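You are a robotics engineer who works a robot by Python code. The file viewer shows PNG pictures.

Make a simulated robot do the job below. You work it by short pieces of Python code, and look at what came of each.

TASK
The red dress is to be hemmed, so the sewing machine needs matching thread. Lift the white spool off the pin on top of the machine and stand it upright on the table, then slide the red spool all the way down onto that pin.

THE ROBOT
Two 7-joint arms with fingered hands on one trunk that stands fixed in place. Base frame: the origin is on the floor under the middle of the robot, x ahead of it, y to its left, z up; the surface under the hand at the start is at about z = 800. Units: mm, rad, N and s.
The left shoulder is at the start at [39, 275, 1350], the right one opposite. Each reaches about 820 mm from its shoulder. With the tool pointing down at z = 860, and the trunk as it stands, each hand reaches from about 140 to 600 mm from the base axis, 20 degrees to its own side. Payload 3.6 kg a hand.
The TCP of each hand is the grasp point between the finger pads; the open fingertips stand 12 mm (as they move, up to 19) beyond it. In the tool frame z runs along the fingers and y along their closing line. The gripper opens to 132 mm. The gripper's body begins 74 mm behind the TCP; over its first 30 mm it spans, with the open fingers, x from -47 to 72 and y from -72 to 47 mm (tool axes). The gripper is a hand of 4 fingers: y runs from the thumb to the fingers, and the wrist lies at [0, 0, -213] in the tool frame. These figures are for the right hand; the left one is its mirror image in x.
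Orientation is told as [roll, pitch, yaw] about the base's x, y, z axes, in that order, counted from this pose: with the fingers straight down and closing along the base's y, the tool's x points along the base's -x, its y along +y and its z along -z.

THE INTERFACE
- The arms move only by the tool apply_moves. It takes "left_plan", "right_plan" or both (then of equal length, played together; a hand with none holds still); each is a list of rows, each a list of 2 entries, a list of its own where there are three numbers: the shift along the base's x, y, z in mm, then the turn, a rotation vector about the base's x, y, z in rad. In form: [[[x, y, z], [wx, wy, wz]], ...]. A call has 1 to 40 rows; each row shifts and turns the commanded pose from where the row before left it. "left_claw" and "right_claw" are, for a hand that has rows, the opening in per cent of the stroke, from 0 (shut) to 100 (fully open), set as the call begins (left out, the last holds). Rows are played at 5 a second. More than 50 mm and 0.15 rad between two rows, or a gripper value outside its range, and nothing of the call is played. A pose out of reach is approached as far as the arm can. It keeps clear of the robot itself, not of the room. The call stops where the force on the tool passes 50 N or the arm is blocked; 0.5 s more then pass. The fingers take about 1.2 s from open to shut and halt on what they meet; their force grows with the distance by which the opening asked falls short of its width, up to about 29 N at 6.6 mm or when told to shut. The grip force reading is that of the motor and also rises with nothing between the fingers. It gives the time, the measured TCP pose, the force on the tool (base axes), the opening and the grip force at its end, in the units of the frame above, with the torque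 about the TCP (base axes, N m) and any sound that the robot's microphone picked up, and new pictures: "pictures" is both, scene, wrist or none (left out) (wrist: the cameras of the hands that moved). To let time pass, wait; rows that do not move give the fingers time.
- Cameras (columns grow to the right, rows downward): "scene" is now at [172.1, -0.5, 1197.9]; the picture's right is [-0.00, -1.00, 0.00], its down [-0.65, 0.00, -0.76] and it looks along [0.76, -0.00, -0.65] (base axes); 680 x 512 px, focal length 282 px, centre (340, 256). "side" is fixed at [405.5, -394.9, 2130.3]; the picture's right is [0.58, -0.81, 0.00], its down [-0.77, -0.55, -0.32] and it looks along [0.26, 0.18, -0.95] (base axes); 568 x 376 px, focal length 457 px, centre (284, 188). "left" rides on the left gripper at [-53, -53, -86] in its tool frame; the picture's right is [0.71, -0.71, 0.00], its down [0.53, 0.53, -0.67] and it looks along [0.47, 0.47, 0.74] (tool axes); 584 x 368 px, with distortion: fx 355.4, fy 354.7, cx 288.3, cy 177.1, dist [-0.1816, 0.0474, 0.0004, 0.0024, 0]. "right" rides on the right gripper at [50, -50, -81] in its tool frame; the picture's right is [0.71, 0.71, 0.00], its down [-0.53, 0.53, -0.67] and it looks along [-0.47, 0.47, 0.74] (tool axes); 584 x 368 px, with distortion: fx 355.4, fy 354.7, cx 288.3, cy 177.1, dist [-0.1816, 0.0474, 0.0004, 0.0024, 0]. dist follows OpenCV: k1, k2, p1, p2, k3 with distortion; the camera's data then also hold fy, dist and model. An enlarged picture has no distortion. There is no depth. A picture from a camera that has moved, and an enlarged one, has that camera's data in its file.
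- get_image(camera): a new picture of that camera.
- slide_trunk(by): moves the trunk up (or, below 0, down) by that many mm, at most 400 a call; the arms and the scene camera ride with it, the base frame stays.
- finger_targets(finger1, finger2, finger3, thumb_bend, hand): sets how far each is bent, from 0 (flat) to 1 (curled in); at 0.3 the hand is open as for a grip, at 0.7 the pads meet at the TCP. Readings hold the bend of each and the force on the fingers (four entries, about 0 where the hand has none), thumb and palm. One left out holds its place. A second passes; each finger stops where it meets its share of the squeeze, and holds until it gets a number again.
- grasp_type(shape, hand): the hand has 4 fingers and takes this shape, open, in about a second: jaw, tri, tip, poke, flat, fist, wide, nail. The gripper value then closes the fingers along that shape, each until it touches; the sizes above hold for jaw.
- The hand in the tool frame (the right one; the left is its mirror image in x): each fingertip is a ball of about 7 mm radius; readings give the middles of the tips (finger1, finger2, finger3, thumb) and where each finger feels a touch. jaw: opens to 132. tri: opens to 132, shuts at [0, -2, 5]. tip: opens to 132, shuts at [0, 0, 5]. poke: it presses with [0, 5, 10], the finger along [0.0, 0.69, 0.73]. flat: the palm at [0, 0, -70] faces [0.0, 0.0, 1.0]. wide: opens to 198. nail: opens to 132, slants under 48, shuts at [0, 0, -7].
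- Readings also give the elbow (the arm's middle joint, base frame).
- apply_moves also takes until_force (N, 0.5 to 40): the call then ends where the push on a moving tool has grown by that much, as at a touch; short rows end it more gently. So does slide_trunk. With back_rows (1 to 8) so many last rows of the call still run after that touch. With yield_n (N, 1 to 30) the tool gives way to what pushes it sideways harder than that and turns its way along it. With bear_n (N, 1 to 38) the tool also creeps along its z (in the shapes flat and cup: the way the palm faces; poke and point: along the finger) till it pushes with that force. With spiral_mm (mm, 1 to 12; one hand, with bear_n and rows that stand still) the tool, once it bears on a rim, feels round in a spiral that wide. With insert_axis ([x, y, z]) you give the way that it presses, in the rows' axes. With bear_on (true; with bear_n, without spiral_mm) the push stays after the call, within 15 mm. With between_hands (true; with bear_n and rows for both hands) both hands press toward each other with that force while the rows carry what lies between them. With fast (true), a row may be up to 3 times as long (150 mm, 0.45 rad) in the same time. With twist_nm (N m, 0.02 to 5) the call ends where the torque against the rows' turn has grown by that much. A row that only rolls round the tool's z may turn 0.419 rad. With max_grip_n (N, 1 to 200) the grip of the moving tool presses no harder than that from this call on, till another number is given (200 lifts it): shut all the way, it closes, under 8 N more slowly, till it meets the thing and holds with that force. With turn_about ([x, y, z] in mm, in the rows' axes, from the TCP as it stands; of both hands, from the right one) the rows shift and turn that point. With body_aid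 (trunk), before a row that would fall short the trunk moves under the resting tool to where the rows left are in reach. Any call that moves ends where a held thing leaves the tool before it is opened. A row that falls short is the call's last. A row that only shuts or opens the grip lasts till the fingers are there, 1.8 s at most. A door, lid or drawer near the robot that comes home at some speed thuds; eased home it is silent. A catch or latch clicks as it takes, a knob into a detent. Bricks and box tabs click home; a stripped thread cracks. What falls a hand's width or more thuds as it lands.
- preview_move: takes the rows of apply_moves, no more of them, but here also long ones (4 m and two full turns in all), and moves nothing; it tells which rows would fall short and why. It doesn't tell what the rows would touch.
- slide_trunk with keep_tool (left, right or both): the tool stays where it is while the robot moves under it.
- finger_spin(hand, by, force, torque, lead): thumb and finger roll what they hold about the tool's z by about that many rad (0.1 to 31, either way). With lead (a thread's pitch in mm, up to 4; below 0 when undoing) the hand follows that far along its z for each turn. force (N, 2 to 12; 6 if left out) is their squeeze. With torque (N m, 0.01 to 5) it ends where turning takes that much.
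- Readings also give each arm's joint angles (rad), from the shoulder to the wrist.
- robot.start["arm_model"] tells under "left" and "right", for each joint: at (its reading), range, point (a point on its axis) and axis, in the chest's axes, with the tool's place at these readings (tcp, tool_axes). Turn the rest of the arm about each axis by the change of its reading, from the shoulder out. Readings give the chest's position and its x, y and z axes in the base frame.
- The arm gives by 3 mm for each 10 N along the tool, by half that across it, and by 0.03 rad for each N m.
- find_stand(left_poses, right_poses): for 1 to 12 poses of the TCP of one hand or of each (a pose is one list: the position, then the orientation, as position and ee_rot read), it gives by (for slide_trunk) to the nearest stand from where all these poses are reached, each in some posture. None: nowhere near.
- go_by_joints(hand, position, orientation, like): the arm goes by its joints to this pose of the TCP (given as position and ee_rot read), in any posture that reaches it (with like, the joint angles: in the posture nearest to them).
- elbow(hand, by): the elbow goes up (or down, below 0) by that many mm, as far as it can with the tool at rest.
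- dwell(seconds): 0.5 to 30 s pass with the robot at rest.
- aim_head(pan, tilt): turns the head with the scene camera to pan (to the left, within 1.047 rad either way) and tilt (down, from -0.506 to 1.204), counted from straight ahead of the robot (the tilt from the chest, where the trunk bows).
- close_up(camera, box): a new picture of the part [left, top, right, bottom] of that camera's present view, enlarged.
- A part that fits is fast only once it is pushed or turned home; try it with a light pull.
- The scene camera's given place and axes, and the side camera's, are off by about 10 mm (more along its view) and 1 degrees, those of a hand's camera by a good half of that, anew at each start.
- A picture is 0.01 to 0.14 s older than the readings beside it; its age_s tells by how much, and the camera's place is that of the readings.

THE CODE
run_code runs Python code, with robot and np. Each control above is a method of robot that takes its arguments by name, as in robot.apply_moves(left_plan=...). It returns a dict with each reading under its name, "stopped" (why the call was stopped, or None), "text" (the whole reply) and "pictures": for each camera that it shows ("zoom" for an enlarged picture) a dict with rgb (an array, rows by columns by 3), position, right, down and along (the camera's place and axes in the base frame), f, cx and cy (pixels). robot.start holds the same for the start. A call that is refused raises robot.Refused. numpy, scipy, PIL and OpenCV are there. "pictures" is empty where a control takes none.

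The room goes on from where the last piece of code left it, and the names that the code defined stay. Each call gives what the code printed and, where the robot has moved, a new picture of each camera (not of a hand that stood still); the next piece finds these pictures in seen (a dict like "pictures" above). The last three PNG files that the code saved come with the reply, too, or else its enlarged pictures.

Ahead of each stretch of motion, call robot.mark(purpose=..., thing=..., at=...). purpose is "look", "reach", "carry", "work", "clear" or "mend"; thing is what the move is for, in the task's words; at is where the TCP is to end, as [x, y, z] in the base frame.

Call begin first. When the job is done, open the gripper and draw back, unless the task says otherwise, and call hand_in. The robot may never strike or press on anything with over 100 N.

Request:
begin()

```text
The code runs in /workdir/runs/start0.
time_s: 0.0
left_position: [420.2, 11.4, 1343.5]
left_ee_rot: [0.0, 0.0, 0.001]
left_contact_force: [1.1, -0.2, -0.7]
left_moment: [-0.03, 0.0, 0.01]
left_finger_gap: 131.7
left_grip_force: 0.1
left_shape: jaw
left_bend: [0.3, 0.3, 0.3, 0.3]
left_finger forces: [0.0, 0.1, 0.1, 0.1, 0.0, 0.0]
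left_fingertips: [[-72.9, -0.2, 4.8], [0.9, 72.9, 5.0], [73.1, -0.1, 5.0], [0.1, -73.1, 4.8]]
left_joint angles: [1.934, 0.504, -1.148, 1.347, -1.208, 1.82, -0.239]
left_elbow: [328.8, 273.7, 1476.4]
right_position: [475.3, -332.6, 1309.3]
right_ee_rot: [-0.001, 0.002, 0.001]
right_contact_force: [0.2, -0.4, -0.3]
right_moment: [0.03, 0.0, -0.01]
right_finger_gap: 131.7
right_grip_force: 0.1
right_shape: jaw
right_bend: [0.3, 0.3, 0.3, 0.3]
right_finger forces: [0.1, 0.0, 0.1, 0.0, 0.1, 0.0]
right_fingertips: [[72.4, 0.3, 4.1], [0.2, 71.5, 4.8], [-71.9, 0.4, 4.9], [-0.5, -73.2, 4.9]]
right_joint angles: [1.545, 1.194, -1.007, 1.532, -1.354, 1.923, 2.306]
right_elbow: [253.2, -491.4, 1420.7]
trunk travel left (down, up): [-600.0, 76.0]
chest position: [2.0, 0.1, 1323.4]
chest axes: [[1.0, 0.0, -0.0024], [0.0, 1.0, 0.0], [0.0024, 0.0, 1.0]]
head pan, tilt: [-0.005, 0.71]
at 0 s; pictures: scene, right, left, side
```

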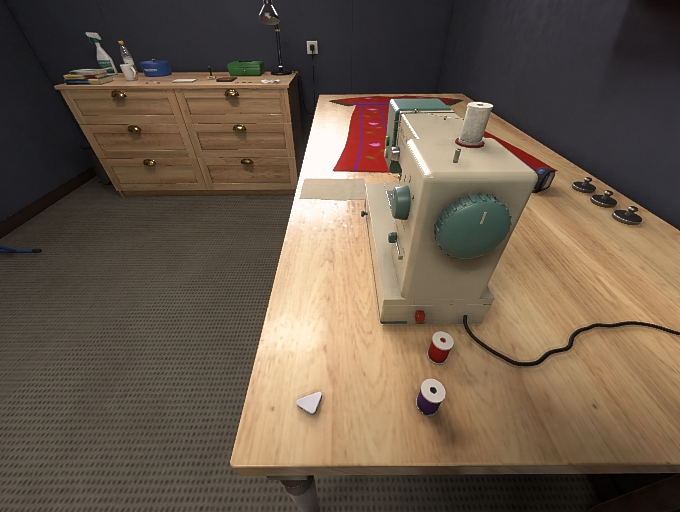

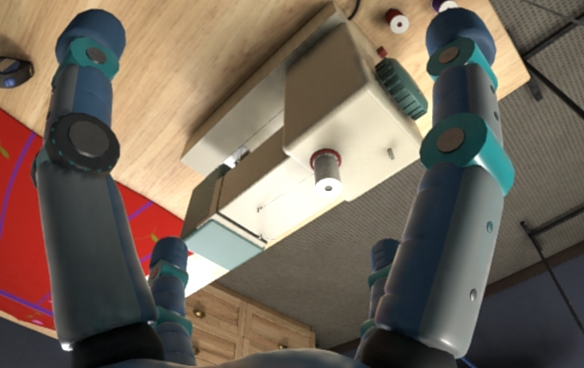

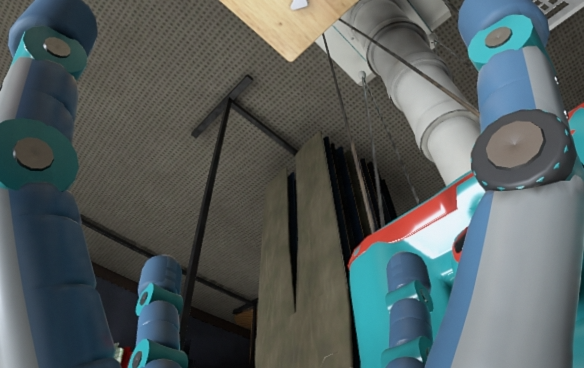

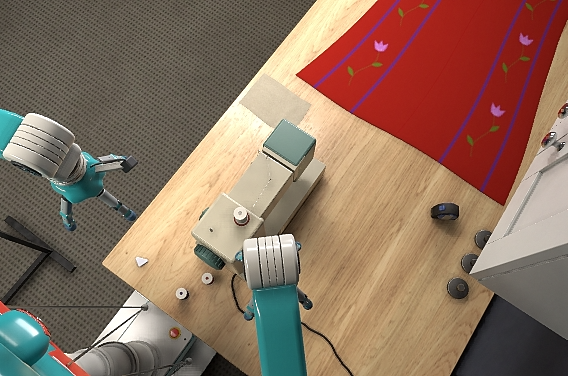

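```python
import numpy as np, cv2
from PIL import Image
print(robot.start.keys())
for k,p in robot.start['pictures'].items():
    print(k,{a:(b if a!='rgb' else b.shape) for a,b in p.items()})
print(robot.start['arm_model'])
Z={}
def zoom(cam,box,name):
    r=robot.close_up(camera=cam,box=box)
    p=r['pictures']['zoom']
    Z[name]=p
    Image.fromarray(p['rgb']).save(name+'.png')
    print(name,{a:(b if a!='rgb' else b.shape) for a,b in p.items()})
    return p
zoom('scene',[420,85,534,171],'s_white')
zoom('scene',[370,320,504,420],'s_red')
zoom('right',[270,125,390,215],'r_white')
```

```text
dict_keys(['stopped', 'text', 'time_s', 'left_position', 'left_ee_rot', 'left_contact_force', 'left_moment', 'left_finger_gap', 'left_grip_force', 'left_shape', 'left_bend', 'left_finger forces', 'left_fingertips', 'left_joint angles', 'left_elbow', 'right_position', 'right_ee_rot', 'right_contact_force', 'right_moment', 'right_finger_gap', 'right_grip_force', 'right_shape', 'right_bend', 'right_finger forces', 'right_fingertips', 'right_joint angles', 'right_elbow', 'trunk travel left (down, up)', 'chest position', 'chest axes', 'head pan, tilt', 'pictures', 'arm_model'])
scene {'position': array([ 1.7210e+02, -5.0000e-01,  1.1979e+03]), 'right': array([-0.0044, -1.    ,  0.    ]), 'down': array([-0.6532,  0.0029, -0.7572]), 'along': array([ 0.7572, -0.0033, -0.6532]), 'f': 282.2, 'cx': 340.0, 'cy': 256.0, 'age_s': 0.096, 'rgb': (512, 680, 3)}
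right {'position': array([ 424.7, -383.3, 1390.9]), 'right': array([-0.7072,  0.707 ,  0.0011]), 'down': array([0.527 , 0.526 , 0.6676]), 'along': array([ 0.4714,  0.4726, -0.7446]), 'f': 355.4, 'cx': 288.3, 'cy': 177.1, 'fy': 354.7, 'dist': array([-0.1816,  0.0474,  0.0004,  0.0024,  0.    ]), 'model': 'radial', 'age_s': 0.078, 'rgb': (368, 584, 3)}
left {'position': array([ 473.2,  -41.4, 1428.1]), 'right': array([-0.7059, -0.7083,  0.002 ]), 'down': array([-0.5262,  0.5263,  0.668 ]), 'along': array([-0.4742,  0.4705, -0.7441]), 'f': 355.4, 'cx': 288.3, 'cy': 177.1, 'fy': 354.7, 'dist': array([-0.1816,  0.0474,  0.0004,  0.0024,  0.    ]), 'model': 'radial', 'age_s': 0.076, 'rgb': (368, 584, 3)}
side {'position': array([ 405.5, -394.9, 2130.3]), 'right': array([ 0.583 , -0.8124,  0.    ]), 'down': array([-0.771 , -0.5533, -0.3154]), 'along': array([ 0.2563,  0.1839, -0.9489]), 'f': 456.7, 'cx': 284.0, 'cy': 188.0, 'age_s': 0.097, 'rgb': (376, 568, 3)}
{'left': {'at': [1.93313, 0.50388, -1.14878, 1.34757, -1.20777, 1.82003, -0.23946], 'range': [[-1.15192, 2.96706], [-0.40143, 2.56563], [-2.56563, 2.56563], [0.03491, 2.51327], [-2.86234, 2.86234], [-2.00713, 2.00713], [-3.00197, 3.00197]], 'point': [[18.7, 214.6, 1.5], [37.5, 274.6, 27.5], [123.2, 283.1, 64.2], [323.9, 274.2, 154.7], [370.9, 196.4, 187.6], [415.8, 12.0, 236.0], [415.9, 12.0, 181.0]], 'axis': [[0.0003, -0.9554, -0.2955], [-0.3553, -0.2763, 0.893], [-0.9153, -0.0909, -0.3923], [0.4018, -0.1398, -0.905], [-0.2293, 0.9414, -0.2473], [0.9715, 0.2372, 0.0022], [-0.0023, 0.0002, 1.0]], 'slides': [False, False, False, False, False, False, False], 'tcp': [416.3, 12.0, 23.1], 'tool_axes': [[-1.0, -0.0001, -0.0023], [-0.0001, 1.0, -0.0002], [0.0023, -0.0002, -1.0]]}, 'right': {'at': [1.54514, 1.19328, -1.00671, 1.53153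, -1.35525, 1.92318, 2.30575], 'range': [[-1.15192, 2.96706], [-0.40143, 2.56563], [-2.56563, 2.56563], [0.03491, 2.51327], [-2.86234, 2.86234], [-2.00713, 2.00713], [-3.00197, 3.00197]], 'point': [[18.7, -214.5, 1.5], [38.8, -276.8, 20.3], [97.5, -346.9, 40.4], [253.9, -491.3, 97.4], [335.4, -455.8, 135.2], [471.7, -332.6, 203.1], [471.8, -332.6, 148.1]], 'axis': [[-0.0003, -0.9553, 0.2956], [-0.0247, -0.2955, -0.955], [0.6264, -0.7491, 0.2156], [-0.3956, -0.0673, 0.9159], [0.6956, 0.6292, 0.3467], [-0.6704, 0.742, -0.0015], [0.0022, 0.0, -1.0]], 'slides': [False, False, False, False, False, False, False], 'tcp': [472.2, -332.6, -9.8], 'tool_axes': [[-1.0, 0.0001, -0.0022], [0.0001, 1.0, 0.0], [0.0022, 0.0, -1.0]]}}
s_white {'position': array([ 1.7210e+02, -5.0000e-01,  1.1979e+03]), 'right': array([-0.0044, -1.    ,  0.    ]), 'down': array([-0.6532,  0.0029, -0.7572]), 'along': array([ 0.7572, -0.0033, -0.6532]), 'f': 1680.3, 'cx': -475.6, 'cy': 1018.0, 'age_s': 0.096, 'rgb': (512, 680, 3)}
s_red {'position': array([ 1.7210e+02, -5.0000e-01,  1.1979e+03]), 'right': array([-0.0044, -1.    ,  0.    ]), 'down': array([-0.6532,  0.0029, -0.7572]), 'along': array([ 0.7572, -0.0033, -0.6532]), 'f': 1432.2, 'cx': -152.2, 'cy': -322.5, 'age_s': 0.096, 'rgb': (512, 680, 3)}
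r_white {'position': array([ 424.7, -383.3, 1390.9]), 'right': array([-0.7072,  0.707 ,  0.0011]), 'down': array([0.527 , 0.526 , 0.6676]), 'along': array([ 0.4714,  0.4726, -0.7446]), 'f': 1442.5, 'cx': 119.3, 'cy': 215.8, 'age_s': 0.078, 'rgb': (372, 584, 3)}
at 0 s; pictures: s_white.png, s_red.png, r_white.png
```

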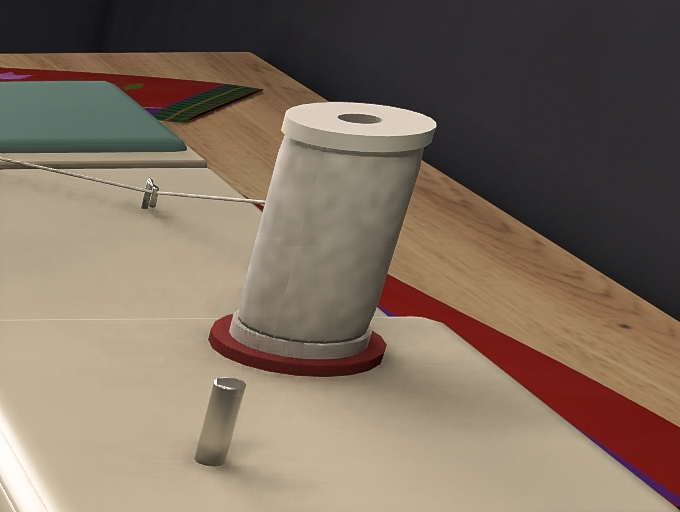

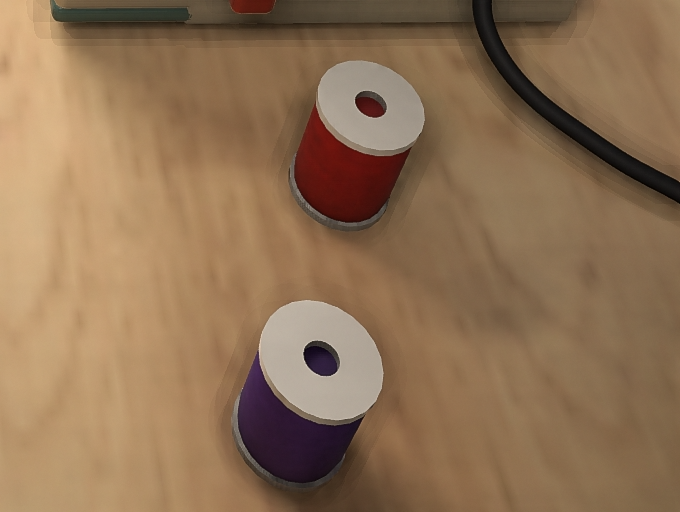

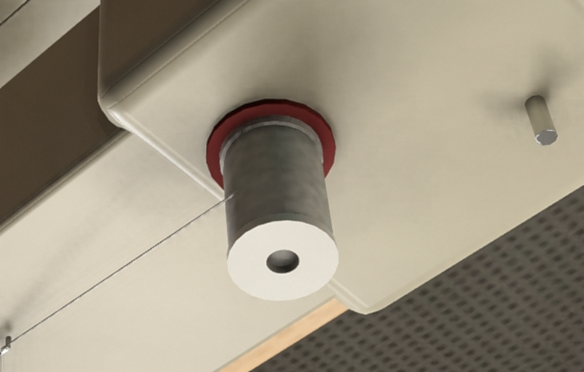

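```python
zoom('side',[200,185,295,248],'d_white')
zoom('side',[150,250,245,313],'d_red')
zoom('right',[340,0,490,95],'r_red')
```

```text
d_white {'position': array([ 405.5, -394.9, 2130.3]), 'right': array([ 0.583 , -0.8124,  0.    ]), 'down': array([-0.771 , -0.5533, -0.3154]), 'along': array([ 0.2563,  0.1839, -0.9489]), 'f': 2725.8, 'cx': 501.8, 'cy': 17.9, 'age_s': 0.097, 'rgb': (376, 568, 3)}
d_red {'position': array([ 405.5, -394.9, 2130.3]), 'right': array([ 0.583 , -0.8124,  0.    ]), 'down': array([-0.771 , -0.5533, -0.3154]), 'along': array([ 0.2563,  0.1839, -0.9489]), 'f': 2725.8, 'cx': 800.3, 'cy': -370.0, 'age_s': 0.097, 'rgb': (376, 568, 3)}
r_red {'position': array([ 424.7, -383.3, 1390.9]), 'right': array([-0.7072,  0.707 ,  0.0011]), 'down': array([0.527 , 0.526 , 0.6676]), 'along': array([ 0.4714,  0.4726, -0.7446]), 'f': 1156.5, 'cx': -157.7, 'cy': 643.5, 'age_s': 0.078, 'rgb': (372, 584, 3)}
at 0 s; pictures: d_white.png, d_red.png, r_red.png
```

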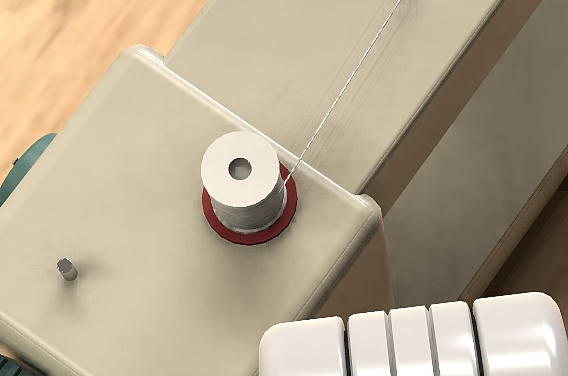

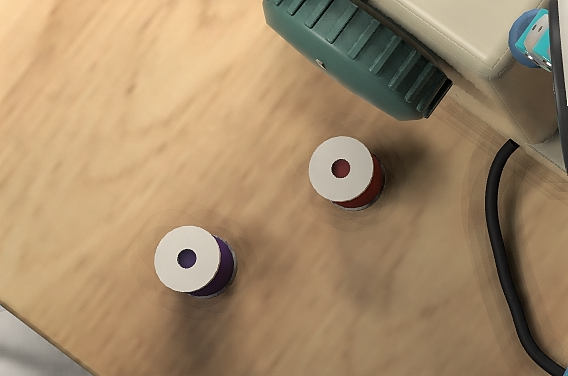

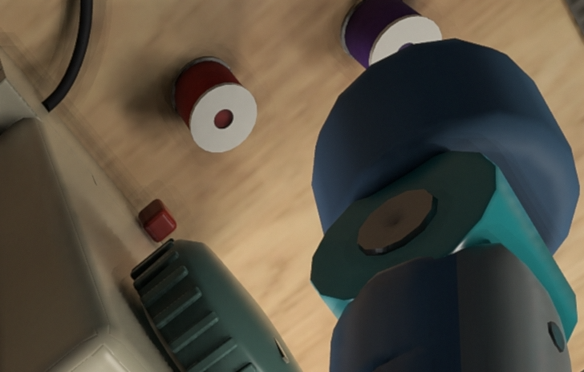

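```python
def ray(p,u,v):
    if 'dist' in p and p.get('dist') is not None:
        K=np.array([[p['f'],0,p['cx']],[0,p.get('fy',p['f']),p['cy']],[0,0,1]])
        x,y=cv2.undistortPoints(np.array([[[u,v]]],float),K,np.array(p['dist']))[0,0]
    else:
        x,y=(u-p['cx'])/p['f'],(v-p['cy'])/p['f']
    d=p['along']+x*p['right']+y*p['down']
    return np.array(p['position'],float),d/np.linalg.norm(d)
def tri(*obs):
    A=np.zeros((3,3));b=np.zeros(3);rs=[]
    for p,u,v in obs:
        if isinstance(p,str):p=Z[p]
        o,d=ray(p,u,v);M=np.eye(3)-np.outer(d,d);A+=M;b+=M@o;rs.append((o,M))
    X=np.linalg.solve(A,b)
    return X.round(1),[np.round(M@(X-o),1) for o,M in rs]
def onz(p,u,v,z):
    if isinstance(p,str):p=Z[p]
    o,d=ray(p,u,v);return o+d*(z-o[2])/d[2]
def proj(p,X):
    if isinstance(p,str):p=Z[p]
    v=np.array(X,float)-p['position'];c=np.array([v@p['right'],v@p['down'],v@p['along']])
    if 'dist' in p:
        K=np.array([[p['f'],0,p['cx']],[0,p.get('fy',p['f']),p['cy']],[0,0,1]])
        return cv2.projectPoints(c.reshape(1,3),np.zeros(3),np.zeros(3),K,np.array(p['dist']))[0].ravel()
    return np.array([p['cx']+p['f']*c[0]/c[2],p['cy']+p['f']*c[1]/c[2]])
print('white top',tri(('s_white',359.5,118.5),('d_white',240,169),('r_white',282.5,261)))
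print('white top s,r',tri(('s_white',359.5,118.5),('r_white',282.5,261)))
print('white top s,d',tri(('s_white',359.5,118.5),('d_white',240,169)))
print('bobbin pin top',tri(('s_white',230,384),('d_white',64.5,266),('r_white',545,137)))
print('red top',tri(('s_red',370.5,104),('d_red',341,168.5),('r_red',223.5,118)))
print('red top',tri(('s_red',370.5,104),('r_red',223.5,118)))
print('purple top',tri(('s_red',321.5,358),('d_red',187,259)))
print('felt',tri(('s_white',297,341),('d_white',250,198),('r_white',271,157)))
```

```text
white top (array([ 571.1, -166.8, 1115.7]), [array([ 6.7, 11.9,  5.8]), array([  0.7, -13.9,  -3.2]), array([-7.4,  2. , -2.5])])
white top s,r (array([ 573.3, -176. , 1114.8]), [array([3.7, 5.1, 6.1]), array([-3.7, -5.1, -6.1])])
white top s,d (array([ 564.3, -164.4, 1115. ]), [array([ 6.1, 11.5,  3.8]), array([ -6.1, -11.5,  -3.8])])
bobbin pin top (array([ 506.7, -126.7, 1083.2]), [array([ 7.2, 12.4,  5.4]), array([  2.3, -13.5,  -3.4]), array([-9.6,  1.1, -2. ])])
red top (array([ 412.6, -138.3,  841.9]), [array([11.7, 12. ,  2.4]), array([ -0.2, -12.4,  -2.6]), array([-11.5,   0.3,   0.2])])
red top (array([ 414.3, -145.4,  837.2]), [array([9.8, 7.3, 3.2]), array([-9.8, -7.3, -3.2])])
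purple top (array([ 331.1, -105.1,  857.5]), [array([8.7, 7.6, 1.3]), array([-8.7, -7.6, -1.3])])
felt (array([ 570.9, -166.2, 1070.5]), [array([ 7.9, 12.5,  6.3]), array([  0.3, -13.6,  -3.1]), array([-8.2,  1.1, -3.2])])
at 0 s; pictures: none, as the robot has not moved
```

```python
zoom('scene',[370,160,570,340],'s_mach')
zoom('side',[90,200,270,320],'d_mach')
zoom('right',[260,0,560,190],'r_mach')
```

```text
s_mach {'position': array([ 1.7210e+02, -5.0000e-01,  1.1979e+03]), 'right': array([-0.0044, -1.    ,  0.    ]), 'down': array([-0.6532,  0.0029, -0.7572]), 'along': array([ 0.7572, -0.0033, -0.6532]), 'f': 802.8, 'cx': -29.8, 'cy': 273.1, 'age_s': 0.096, 'rgb': (512, 680, 3)}
d_mach {'position': array([ 405.5, -394.9, 2130.3]), 'right': array([ 0.583 , -0.8124,  0.    ]), 'down': array([-0.771 , -0.5533, -0.3154]), 'along': array([ 0.2563,  0.1839, -0.9489]), 'f': 1431.0, 'cx': 609.9, 'cy': -37.6, 'age_s': 0.097, 'rgb': (376, 568, 3)}
r_mach {'position': array([ 424.7, -383.3, 1390.9]), 'right': array([-0.7072,  0.707 ,  0.0011]), 'down': array([0.527 , 0.526 , 0.6676]), 'along': array([ 0.4714,  0.4726, -0.7446]), 'f': 598.8, 'cx': 51.8, 'cy': 348.1, 'age_s': 0.078, 'rgb': (372, 584, 3)}
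at 0 s; pictures: s_mach.png, d_mach.png, r_mach.png
```

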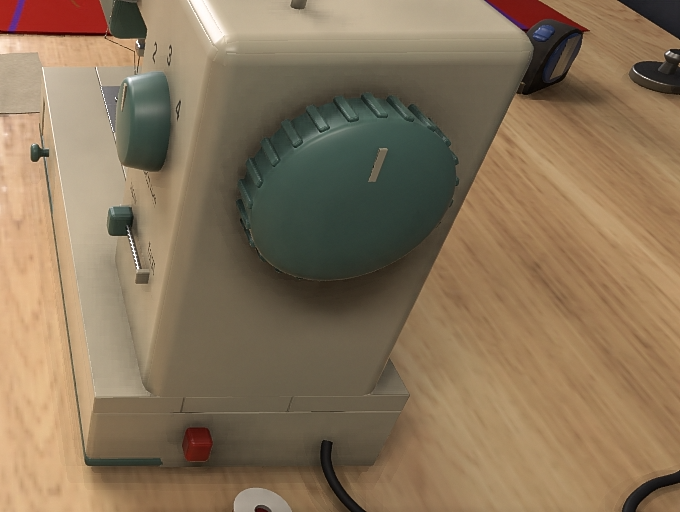

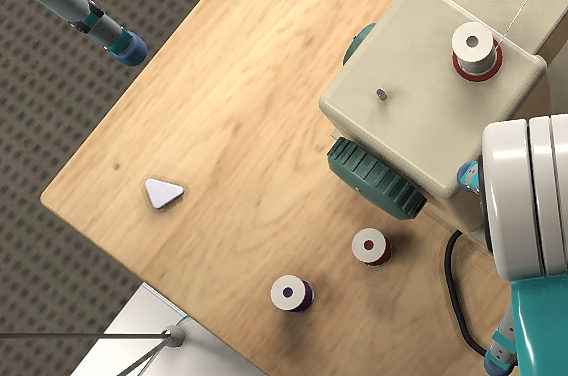

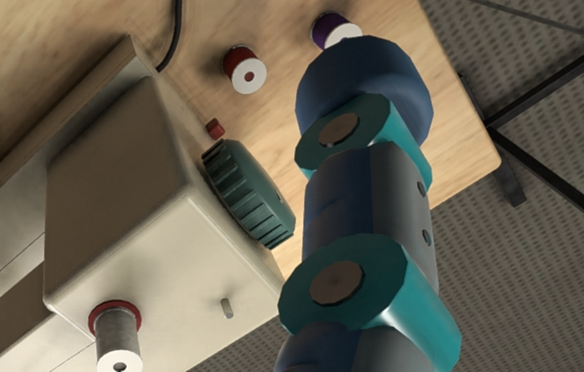

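```python
zoom('side',[30,130,166,240],'d_lhand')
zoom('scene',[210,360,370,480],'s_corner')
zoom('left',[220,0,400,113],'l_corner')
```

```text
d_lhand {'position': array([ 405.5, -394.9, 2130.3]), 'right': array([ 0.583 , -0.8124,  0.    ]), 'down': array([-0.771 , -0.5533, -0.3154]), 'along': array([ 0.2563,  0.1839, -0.9489]), 'f': 1561.1, 'cx': 919.8, 'cy': 198.3, 'age_s': 0.097, 'rgb': (376, 568, 3)}
s_corner {'position': array([ 1.7210e+02, -5.0000e-01,  1.1979e+03]), 'right': array([-0.0044, -1.    ,  0.    ]), 'down': array([-0.6532,  0.0029, -0.7572]), 'along': array([ 0.7572, -0.0033, -0.6532]), 'f': 1199.5, 'cx': 552.5, 'cy': -441.0, 'age_s': 0.096, 'rgb': (512, 680, 3)}
l_corner {'position': array([ 473.2,  -41.4, 1428.1]), 'right': array([-0.7059, -0.7083,  0.002 ]), 'down': array([-0.5262,  0.5263,  0.668 ]), 'along': array([-0.4742,  0.4705, -0.7441]), 'f': 1059.3, 'cx': 222.8, 'cy': 564.9, 'age_s': 0.076, 'rgb': (372, 584, 3)}
at 0 s; pictures: d_lhand.png, s_corner.png, l_corner.png
```

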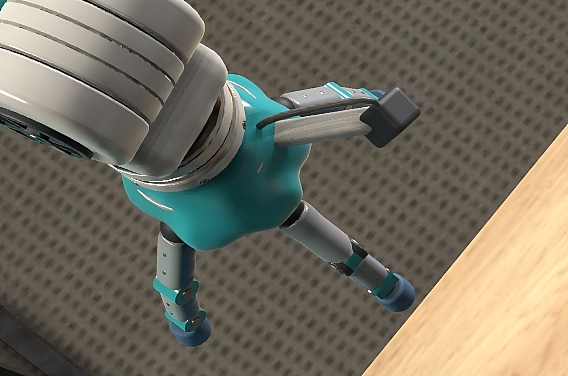

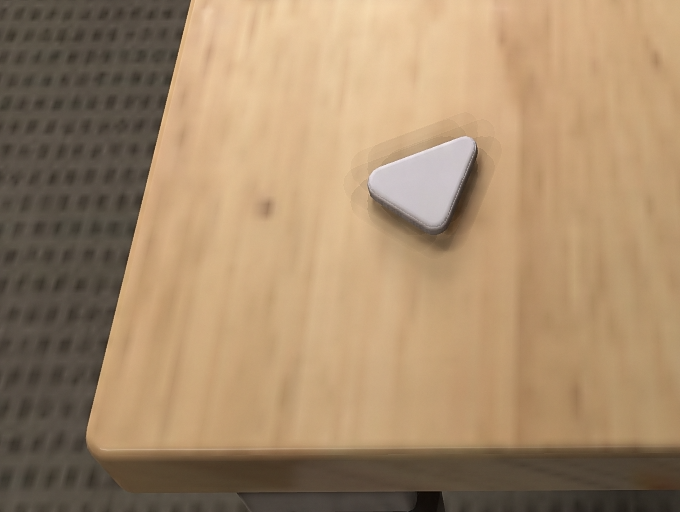

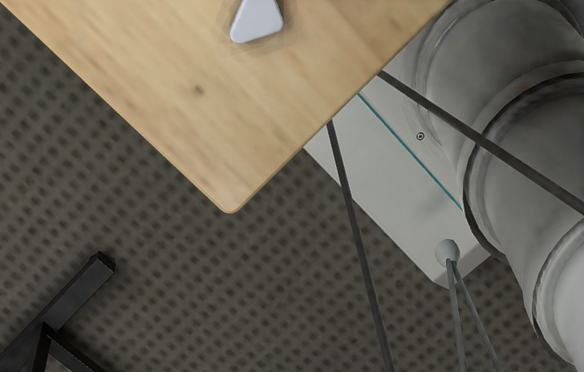

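```python
from scipy.optimize import least_squares
from scipy.spatial.transform import Rotation as Rot
camof=lambda n:{'s':'scene','d':'side','r':'right','l':'left'}[n[0]]
def corr(p,e):
    # e: shift and rotation in the camera's own axes
    Rm=np.array([p['right'],p['down'],p['along']],float).T
    U,_,Vt=np.linalg.svd(Rm);Rm=U@Vt
    q=dict(p);q['position']=np.array(p['position'],float)+Rm@e[:3]
    R2=Rm@Rot.from_rotvec(e[3:]).as_matrix()
    q['right'],q['down'],q['along']=R2.T
    return q
OBS={
 'white':[('s_white',359.5,118.5),('d_white',240,169),('r_white',282.5,261)],
 'bob':[('s_white',230,384),('d_white',64.5,266),('r_white',545,137)],
 'red':[('s_red',370.5,104),('d_red',341,168.5),('r_red',223.5,118)],
 'purple':[('s_red',321.5,358),('d_red',187,259)],
 'knot':[('s_corner',265,208),('l_corner',198,90),('d_mach',117,166)],
 'corner':[('s_corner',85,452),('l_corner',229,217),('d_mach',39,200),('r_mach',503,165)],
 'guide':[('s_white',151,186),('r_white',7,345)],
}
KNOWN=[(np.array([347.1,11.3,1338.5]),'d_lhand',192,329,3.0),(np.array([420.1,-61.7,1338.5]),'d_lhand',397,294,3.0)]
print([proj('d_lhand',k[0]) for k in KNOWN])
cams=['scene','side','right','left']
sig={'scene':(7,0.012),'side':(7,0.012),'right':(4,0.007),'left':(4,0.007)}
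def BA(OBS,KNOWN,extra=None):
    names=list(OBS)
    x0=np.concatenate([np.zeros(24)]+[tri(*OBS[n])[0] for n in names])
    def res(x):
        E={c:x[6*i:6*i+6] for i,c in enumerate(cams)}
        P={n:x[24+3*i:27+3*i] for i,n in enumerate(names)}
        r=[]
        for c in cams: r+=list(E[c][:3]/sig[c][0])+list(E[c][3:]/sig[c][1])
        for n in names:
            for im,u,v in OBS[n]:
                r+=list((proj(corr(Z[im],E[camof(im)]),P[n])-[u,v])/1.5)
        for X,im,u,v,s in KNOWN:
            r+=list((proj(corr(Z[im],E[camof(im)]),X)-[u,v])/s)
        r+=[(P['red'][2]-P['purple'][2])/0.5,(P['knot'][2]-P['corner'][2])/1.5,(P['knot'][2]-800)/8]
        if extra: r+=extra(E,P)
        return np.array(r)
    s=least_squares(res,x0,x_scale='jac')
    cov=np.linalg.inv(s.jac.T@s.jac);sd=np.sqrt(np.diag(cov))
    E={c:s.x[6*i:6*i+6] for i,c in enumerate(cams)}
    P={n:s.x[24+3*i:27+3*i] for i,n in enumerate(names)}
    print('cost',s.cost)
    for c in cams:print(c,E[c][:3].round(1),np.degrees(E[c][3:]).round(2))
    for i,n in enumerate(names):print(n,P[n].round(1),sd[24+3*i:27+3*i].round(1))
    return E,P
E,P=BA(OBS,KNOWN)
C=lambda n:corr(Z[n],E[camof(n)])
```

```text
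[array([219.11039688, 333.05027771]), array([418.43935585, 301.78778381])]
cost 11.648873208644506
scene [-10.2 -12.9   4.9] [-0.27 -0.47  0.32]
side [2.6 1.2 5. ] [-0.29  0.52  0.35]
right [ 3.4 -4.  -5.7] [-0.1   0.27 -0.52]
left [ 1.5 -2.   0.9] [0.24 0.17 0.03]
white [ 573.5 -165.1 1113.7] [2.2 2.2 3.8]
bob [ 508.5 -125.8 1082.6] [2.  2.1 3.8]
red [ 416.2 -138.8  837. ] [2.6 2.5 5. ]
purple [ 343.5 -106.4  837.1] [2.6 2.5 5. ]
knot [338.7 106.  793.9] [2.8 3.3 5.8]
corner [273.9 145.  794.6] [2.9 3.6 6. ]
guide [ 686.9 -163.9 1070.6] [3.  2.5 4.3]
at 0 s; pictures: none, as the robot has not moved
```

```python
print('wheel mark',tri((C('s_mach'),378,165),(C('d_red'),321,63),(C('r_red'),282,350)))
print('switch',tri((C('s_mach'),198,443),(C('r_red'),157,219)))
print('felt',tri((C('s_white'),297,341),(C('d_white'),250,198),(C('r_white'),271,157)))
for nm,pts,z in [('d_white',[(201,169),(279,169),(229,169),(251,169)],1113.7),('d_red',[(309,169),(373,169),(331.5,168.5),(350.5,168.5)],838),('d_white',[(203,198),(297,198)],1070)]:
    print([onz(C(nm),u,v,z).round(1) for u,v in pts])
print('diam',np.linalg.norm(onz(C('d_white'),201,169,1113.7)-onz(C('d_white'),279,169,1113.7)),np.linalg.norm(onz(C('d_red'),309,169,838)-onz(C('d_red'),373,169,838)))
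print('hole',np.linalg.norm(onz(C('d_white'),229,169,1113.7)-onz(C('d_white'),251,169,1113.7)))
# machine top corners
for u,v in [(319,101),(432,0),(547,60)]: print('top',onz(C('d_mach'),u,v,1068).round(0))
print('wheel face edge',[onz(C('d_mach'),u,v,1000).round(0) for u,v in [(328,160),(360,195),(410,220)]])
print('base',[onz(C('s_mach'),u,v,796).round(0) for u,v in [(87,466),(374,466)]])
S=corr(robot.start['pictures']['scene'],E['scene'])
print('cord',[onz(S,u,v,799).round(0) for u,v in [(466,325),(480,345),(520,364),(570,345),(590,326),(670,329)]])
print('chalk',onz(S,310,403,802).round(0),'edge',onz(S,232,466,796).round(0),onz(S,670,466,796).round(0))
# overlay of spool model
def circ(c,r,n=60):
    t=np.linspace(0,2*np.pi,n);return np.array(c)+r*np.c_[np.cos(t),np.sin(t),0*t]
def overlay(p,curves,name,sc=1):
    im=cv2.resize(p['rgb'].copy(),None,fx=sc,fy=sc,interpolation=cv2.INTER_CUBIC)
    for cu in curves:
        for X in cu:
            u,v=proj(p,X)*sc
            if 0<=u<im.shape[1] and 0<=v<im.shape[0]: cv2.circle(im,(int(round(u)),int(round(v))),1,(0,255,0),-1)
    Image.fromarray(im).save(name)
w=P['white'];r_=P['red']
overlay(C('s_white'),[circ(w,14.7),circ(w,4.2),circ(w-[0,0,42],14.7),circ(w-[0,0,44],18.5)],'o1.png')
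overlay(C('s_red'),[circ(r_,14.7),circ(r_,4.2),circ(r_-[0,0,42],14.7)],'o2.png')
print(robot.find_stand(right_poses=[[573,-165,1095,0,0,0],[573,-165,1170,0,0,0],[416,-139,825,0,0,0],[360,-230,825,0,0,0]])['text'] if False else '')
```

```text
wheel mark (array([ 443.5, -145.6, 1031.9]), [array([-0.,  0., -0.]), array([-0.1, -0.1, -0. ]), array([0.1, 0.1, 0.1])])
switch (array([ 465.3, -117.1,  829.9]), [array([-0.1, -0.1, -0. ]), array([0.1, 0.1, 0. ])])
felt (array([ 573.6, -164.9, 1068.6]), [array([0.5, 0.5, 0.6]), array([-0.3,  0.4,  0. ]), array([-0.1, -0.9, -0.7])])
[array([ 565.1, -153. , 1113.7]), array([ 582.4, -177.4, 1113.7]), array([ 571.3, -161.8, 1113.7]), array([ 576.2, -168.6, 1113.7])]
[array([ 407.9, -127. ,  838. ]), array([ 425.1, -151.3,  838. ]), array([ 414.1, -135.4,  838. ]), array([ 419.2, -142.6,  838. ])]
[array([ 562.9, -150.3, 1070. ]), array([ 584.5, -180.9, 1070. ])]
diam 29.870387762904084 29.799622579486975
hole 8.424981085680344
top [ 478.  -88. 1068.]
top [ 590. -109. 1068.]
top [ 602. -210. 1068.]
wheel face edge [array([ 449., -104., 1000.]), array([ 442., -142., 1000.]), array([ 449., -186., 1000.])]
base [array([474., -58., 796.]), array([ 473., -231.,  796.])]
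cord [array([ 469., -201.,  799.]), array([ 430., -211.,  799.]), array([ 398., -259.,  799.]), array([ 429., -353.,  799.]), array([ 465., -408.,  799.]), array([ 458., -536.,  799.])]
chalk [342.  54. 802.] edge [274. 142. 796.] [ 272. -375.  796.]
at 0 s; pictures: o1.png, o2.png
```

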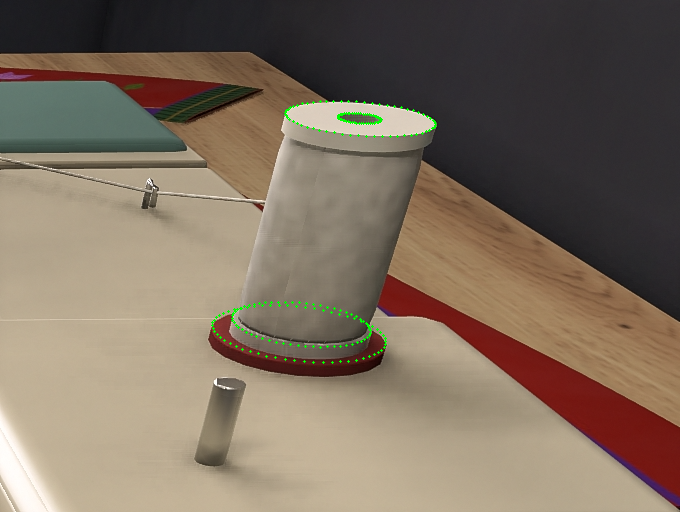

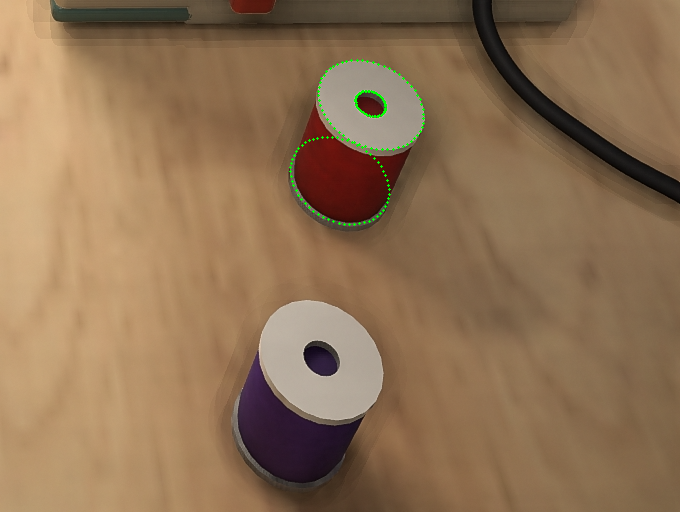

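```python
from scipy.interpolate import CubicSpline, PchipInterpolator
from scipy.spatial.transform import Slerp
R0=np.diag([-1.,1,-1])
def Rof(rpy): return Rot.from_euler('xyz',rpy)
ST={'r':robot.start}
def pose(): 
    r=ST['r'];return np.array(r['right_position'],float),Rof(r['right_ee_rot'])
def rows_to(wps,R1=None,step=38,rs=(0,1),nmin=3,start=None):
    p0,Ra=start if start else pose()
    pts=np.array([p0]+[np.array(w,float) for w in wps])
    d=np.r_[0,np.cumsum(np.linalg.norm(np.diff(pts,axis=0),axis=1)+1e-6)]
    f=PchipInterpolator(d,pts,axis=0)
    ss=np.linspace(0,d[-1],600);pp=f(ss);L=np.r_[0,np.cumsum(np.linalg.norm(np.diff(pp,axis=0),axis=1))]
    rv=(R1*Ra.inv()).as_rotvec() if R1 is not None else np.zeros(3)
    for n in range(nmin,41):
        t=(np.arange(n)+.5)/n
        w=np.minimum(1,np.minimum((np.arange(n)+.7)/2.5,(n-np.arange(n)-.4)/3));u=np.r_[0,np.cumsum(w)]/w.sum()
        Q=f(np.interp(u*L[-1],L,ss))
        a=np.clip((u-rs[0])/(rs[1]-rs[0]),0,1)
        dq=np.diff(Q,axis=0);da=np.diff(a)[:,None]*rv
        if np.linalg.norm(dq,axis=1).max()<=step and np.linalg.norm(da,axis=1).max()<=0.125:break
    return [[list(map(float,x)),list(map(float,y))] for x,y in zip(dq,da)]
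def show(r):
    for k in ['stopped','time_s','right_position','right_ee_rot','right_contact_force','right_moment','right_finger_gap','right_grip_force','right_finger forces','right_fingertips','right_joint angles','right_elbow']:
        print(k,r.get(k))
    if 'sound' in r['text'].lower() or 'heard' in r['text'].lower(): print(r['text'])
def mv(rows,**k):
    r=robot.apply_moves(right_plan=rows,**k);ST['r']=r;return r
Rv=Rof([0,0,np.pi/4]); Rt=Rot.from_rotvec([0,-0.33,0])*Rv
print(Rt.as_euler('xyz'))
def longrows(seq):
    p,Ra=pose();out=[]
    for q,Rb in seq:
        out.append([list(map(float,np.array(q)-p)),list(map(float,(Rb*Ra.inv()).as_rotvec()))]);p=np.array(q,float);Ra=Rb
    return out
seq=[([573,-165,1175],Rv),([573,-165,1104],Rv),([573,-165,1165],Rv),([400,-215,1150],Rv),([350,-205,1000],Rv),([350,-205,830],Rv),([350,-205,890],Rv),([395,-139,890],Rt),([416,-139,826],Rt),([380,-150,930],Rt),([380,-190,1130],Rt),([573,-165,1160],Rt),([573,-165,1100],Rt)]
print(robot.preview_move(right_plan=longrows(seq))['text'])
```

```text
[-0.23762569 -0.23118692  0.81311793]
every row is in reach
right fingertips at the last pose, as now bent (base frame): [[525.0, -216.0, 1081.0], [525.0, -114.0, 1081.0], [621.0, -114.0, 1114.0], [622.0, -217.0, 1114.0]]
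at 0 s; pictures: scene, side
```

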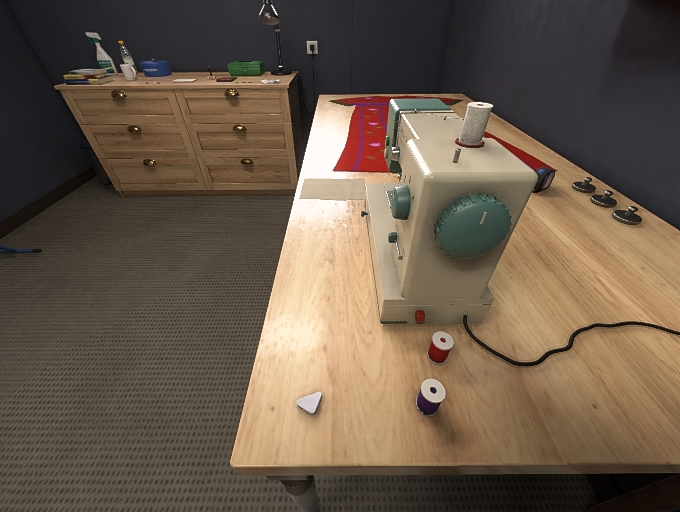

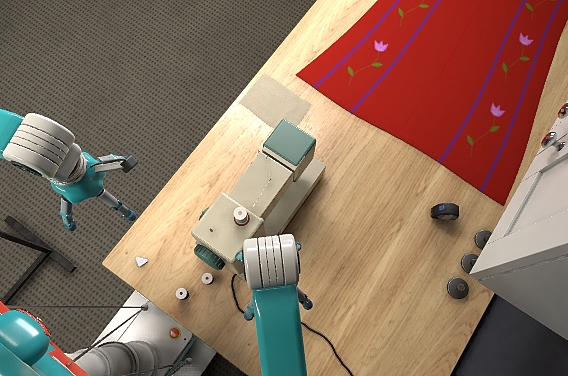

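```python
robot.mark(purpose='reach',thing='white spool',at=[573.5,-165,1104])
rows=rows_to([[560,-188,1200],[573.5,-165,1145]],Rv,rs=(0,0.9))
print(len(rows))
r=mv(rows,right_claw=44);show(r)
```

```text
10
stopped None
time_s 3.2
right_position [570.3, -163.6, 1146.9]
right_ee_rot [0.0, -0.002, 0.783]
right_contact_force [1.0, 0.0, -0.2]
right_moment [0.01, 0.01, 0.03]
right_finger_gap 56.3
right_grip_force 0.1
right_finger forces [0.0, 0.0, 0.0, 0.0, 0.1, 0.1]
right_fingertips [[35.3, 0.2, 5.7], [0.1, 35.1, 5.9], [-34.8, -0.3, 5.9], [0.0, -35.8, 5.2]]
right_joint angles [1.517, 0.62, -1.265, 1.108, -1.536, 1.59, 1.573]
right_elbow [344.8, -347.9, 1356.2]
at 3 s; pictures: scene, right, side
```

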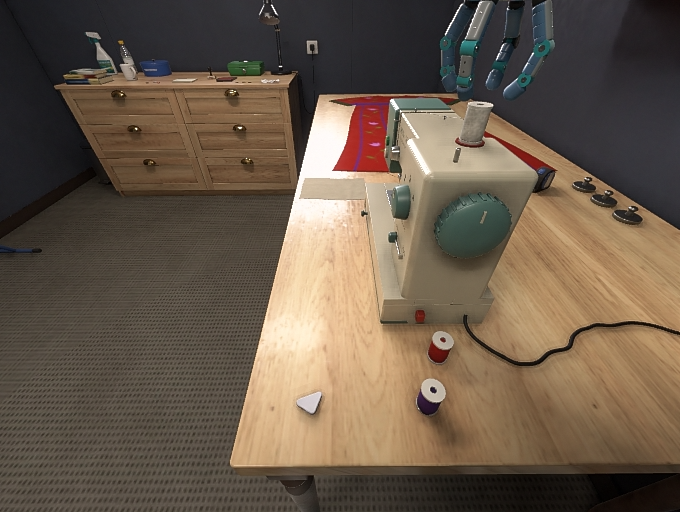

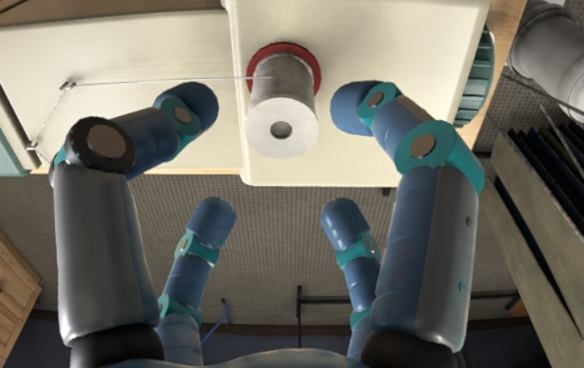

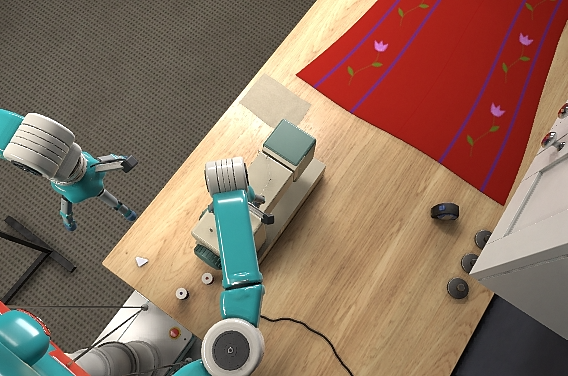

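```python
r=robot.get_image(camera='right');print(r['text']);Z['r_1']=r['pictures']['right']
zoom('right',[130,30,430,260],'r_w2')
zoom('scene',[410,50,570,170],'s_w2')
```

```text
taken
r_w2 {'position': array([ 571.9, -234.9, 1228.5]), 'right': array([-1.    ,  0.0016, -0.0016]), 'down': array([0.    , 0.7431, 0.6692]), 'along': array([ 0.0022,  0.6692, -0.7431]), 'f': 537.2, 'cx': 307.5, 'cy': 240.1, 'age_s': 0.081, 'rgb': (372, 584, 3)}
s_w2 {'position': array([ 1.7220e+02, -4.0000e-01,  1.1973e+03]), 'right': array([-0.0044, -1.    ,  0.    ]), 'down': array([-0.6533,  0.0029, -0.7571]), 'along': array([ 0.7571, -0.0033, -0.6533]), 'f': 1199.5, 'cx': -297.5, 'cy': 876.5, 'age_s': 0.098, 'rgb': (512, 680, 3)}
at 3 s; pictures: r_w2.png, s_w2.png
```

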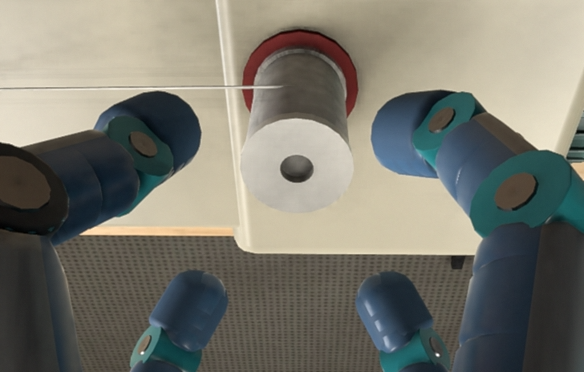

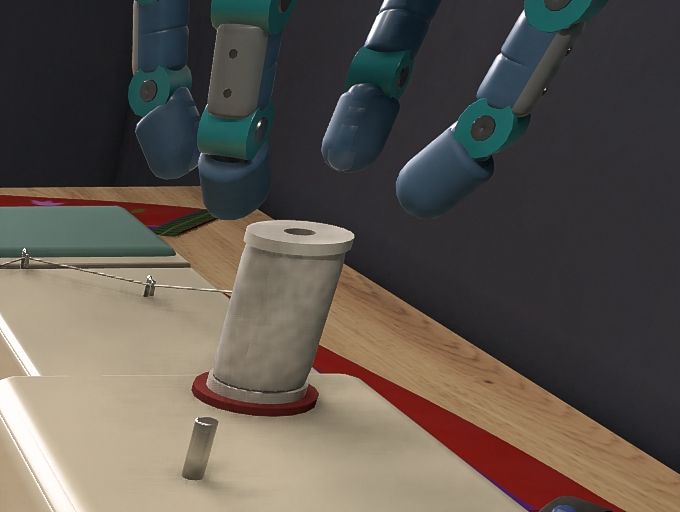

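```python
print(r.keys()); print({k:v['position'] for k,v in seen.items()}); print(ST['r']['text'])
def tcp_from_cam(p):
    s=robot.start['pictures']['right']
    Rc0=np.array([s['right'],s['down'],s['along']]).T
    Rt0=Rof(robot.start['right_ee_rot']).as_matrix()@R0
    off=Rc0.T@(np.array(robot.start['right_position'])-s['position'])
    Rc=np.array([p['right'],p['down'],p['along']]).T
    return p['position']+Rc@off, Rc@Rc0.T@Rt0
tp,Rm=tcp_from_cam(Z['r_w2']);print(tp,Rm)
tips=[tp+Rm@np.array(t) for t in ST['r']['right_fingertips']]
print(np.round(tips,1))
overlay(C('r_w2'),[tips,circ(P['white'],14.9),circ(P['white'],4.2),circ(P['white']-[0,0,45],18.7)],'o1.png',2)
overlay(C('s_w2'),[tips,circ(P['white'],14.9),circ(P['white'],4.2),circ(P['white']-[0,0,45],18.7)],'o2.png',1.5)
```

```text
dict_keys(['stopped', 'text', 'taken', 'pictures'])
{'scene': array([ 1.7220e+02, -4.0000e-01,  1.1973e+03]), 'right': array([ 571.9, -234.9, 1228.5]), 'left': array([ 473.6,  -41.4, 1428.2]), 'side': array([ 405.5, -394.9, 2130.3])}
time_s: 3.2
left_position: [420.5, 11.3, 1343.6]
left_ee_rot: [0.0, 0.0, 0.001]
left_contact_force: [-0.4, 0.2, 0.7]
left_moment: [0.02, -0.04, -0.02]
left_finger_gap: 131.7
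left_grip_force: 0.0
left_shape: jaw
left_bend: [0.3, 0.3, 0.3, 0.3]
left_finger forces: [0.1, 0.0, 0.0, 0.1, 0.0, 0.0]
left_fingertips: [[-72.9, -0.2, 4.8], [0.9, 72.9, 5.0], [73.1, -0.1, 5.0], [0.1, -73.1, 4.8]]
left_joint angles: [1.934, 0.503, -1.148, 1.344, -1.206, 1.822, -0.241]
left_elbow: [325.5, 273.3, 1476.5]
right_position: [570.3, -163.6, 1146.9]
right_ee_rot: [0.0, -0.002, 0.783]
right_contact_force: [1.0, 0.0, -0.2]
right_moment: [0.01, 0.01, 0.03]
right_finger_gap: 56.3
right_grip_force: 0.1
right_shape: jaw
right_bend: [0.53, 0.53, 0.53, 0.52]
right_finger forces: [0.0, 0.0, 0.0, 0.0, 0.1, 0.1]
right_fingertips: [[35.3, 0.2, 5.7], [0.1, 35.1, 5.9], [-34.8, -0.3, 5.9], [0.0, -35.8, 5.2]]
right_joint angles: [1.517, 0.62, -1.265, 1.108, -1.536, 1.59, 1.573]
right_elbow: [344.8, -347.9, 1356.2]
right joints allow a turn about the tool's z of: [1.396, -4.538]
trunk travel left (down, up): [-600.0, 76.0]
chest position: [2.1, 1.2, 1322.3]
chest axes: [[1.0, 0.0, -0.0025], [0.0, 1.0, 0.0], [0.0025, 0.0, 1.0]]
head pan, tilt: [-0.005, 0.71]
[ 572.16804064 -163.09142356 1147.05536973] [[-7.07534827e-01 -7.06666488e-01  2.02972132e-03]
 [-7.06653941e-01  7.07559847e-01  7.01349211e-05]
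 [-1.50211468e-03 -1.32463551e-03 -1.00007260e+00]]
[[ 547.1 -187.9 1141.3]
 [ 547.3 -138.3 1141.1]
 [ 597.  -138.7 1141.2]
 [ 597.5 -188.4 1141.9]]
at 3 s; pictures: o1.png, o2.png
```

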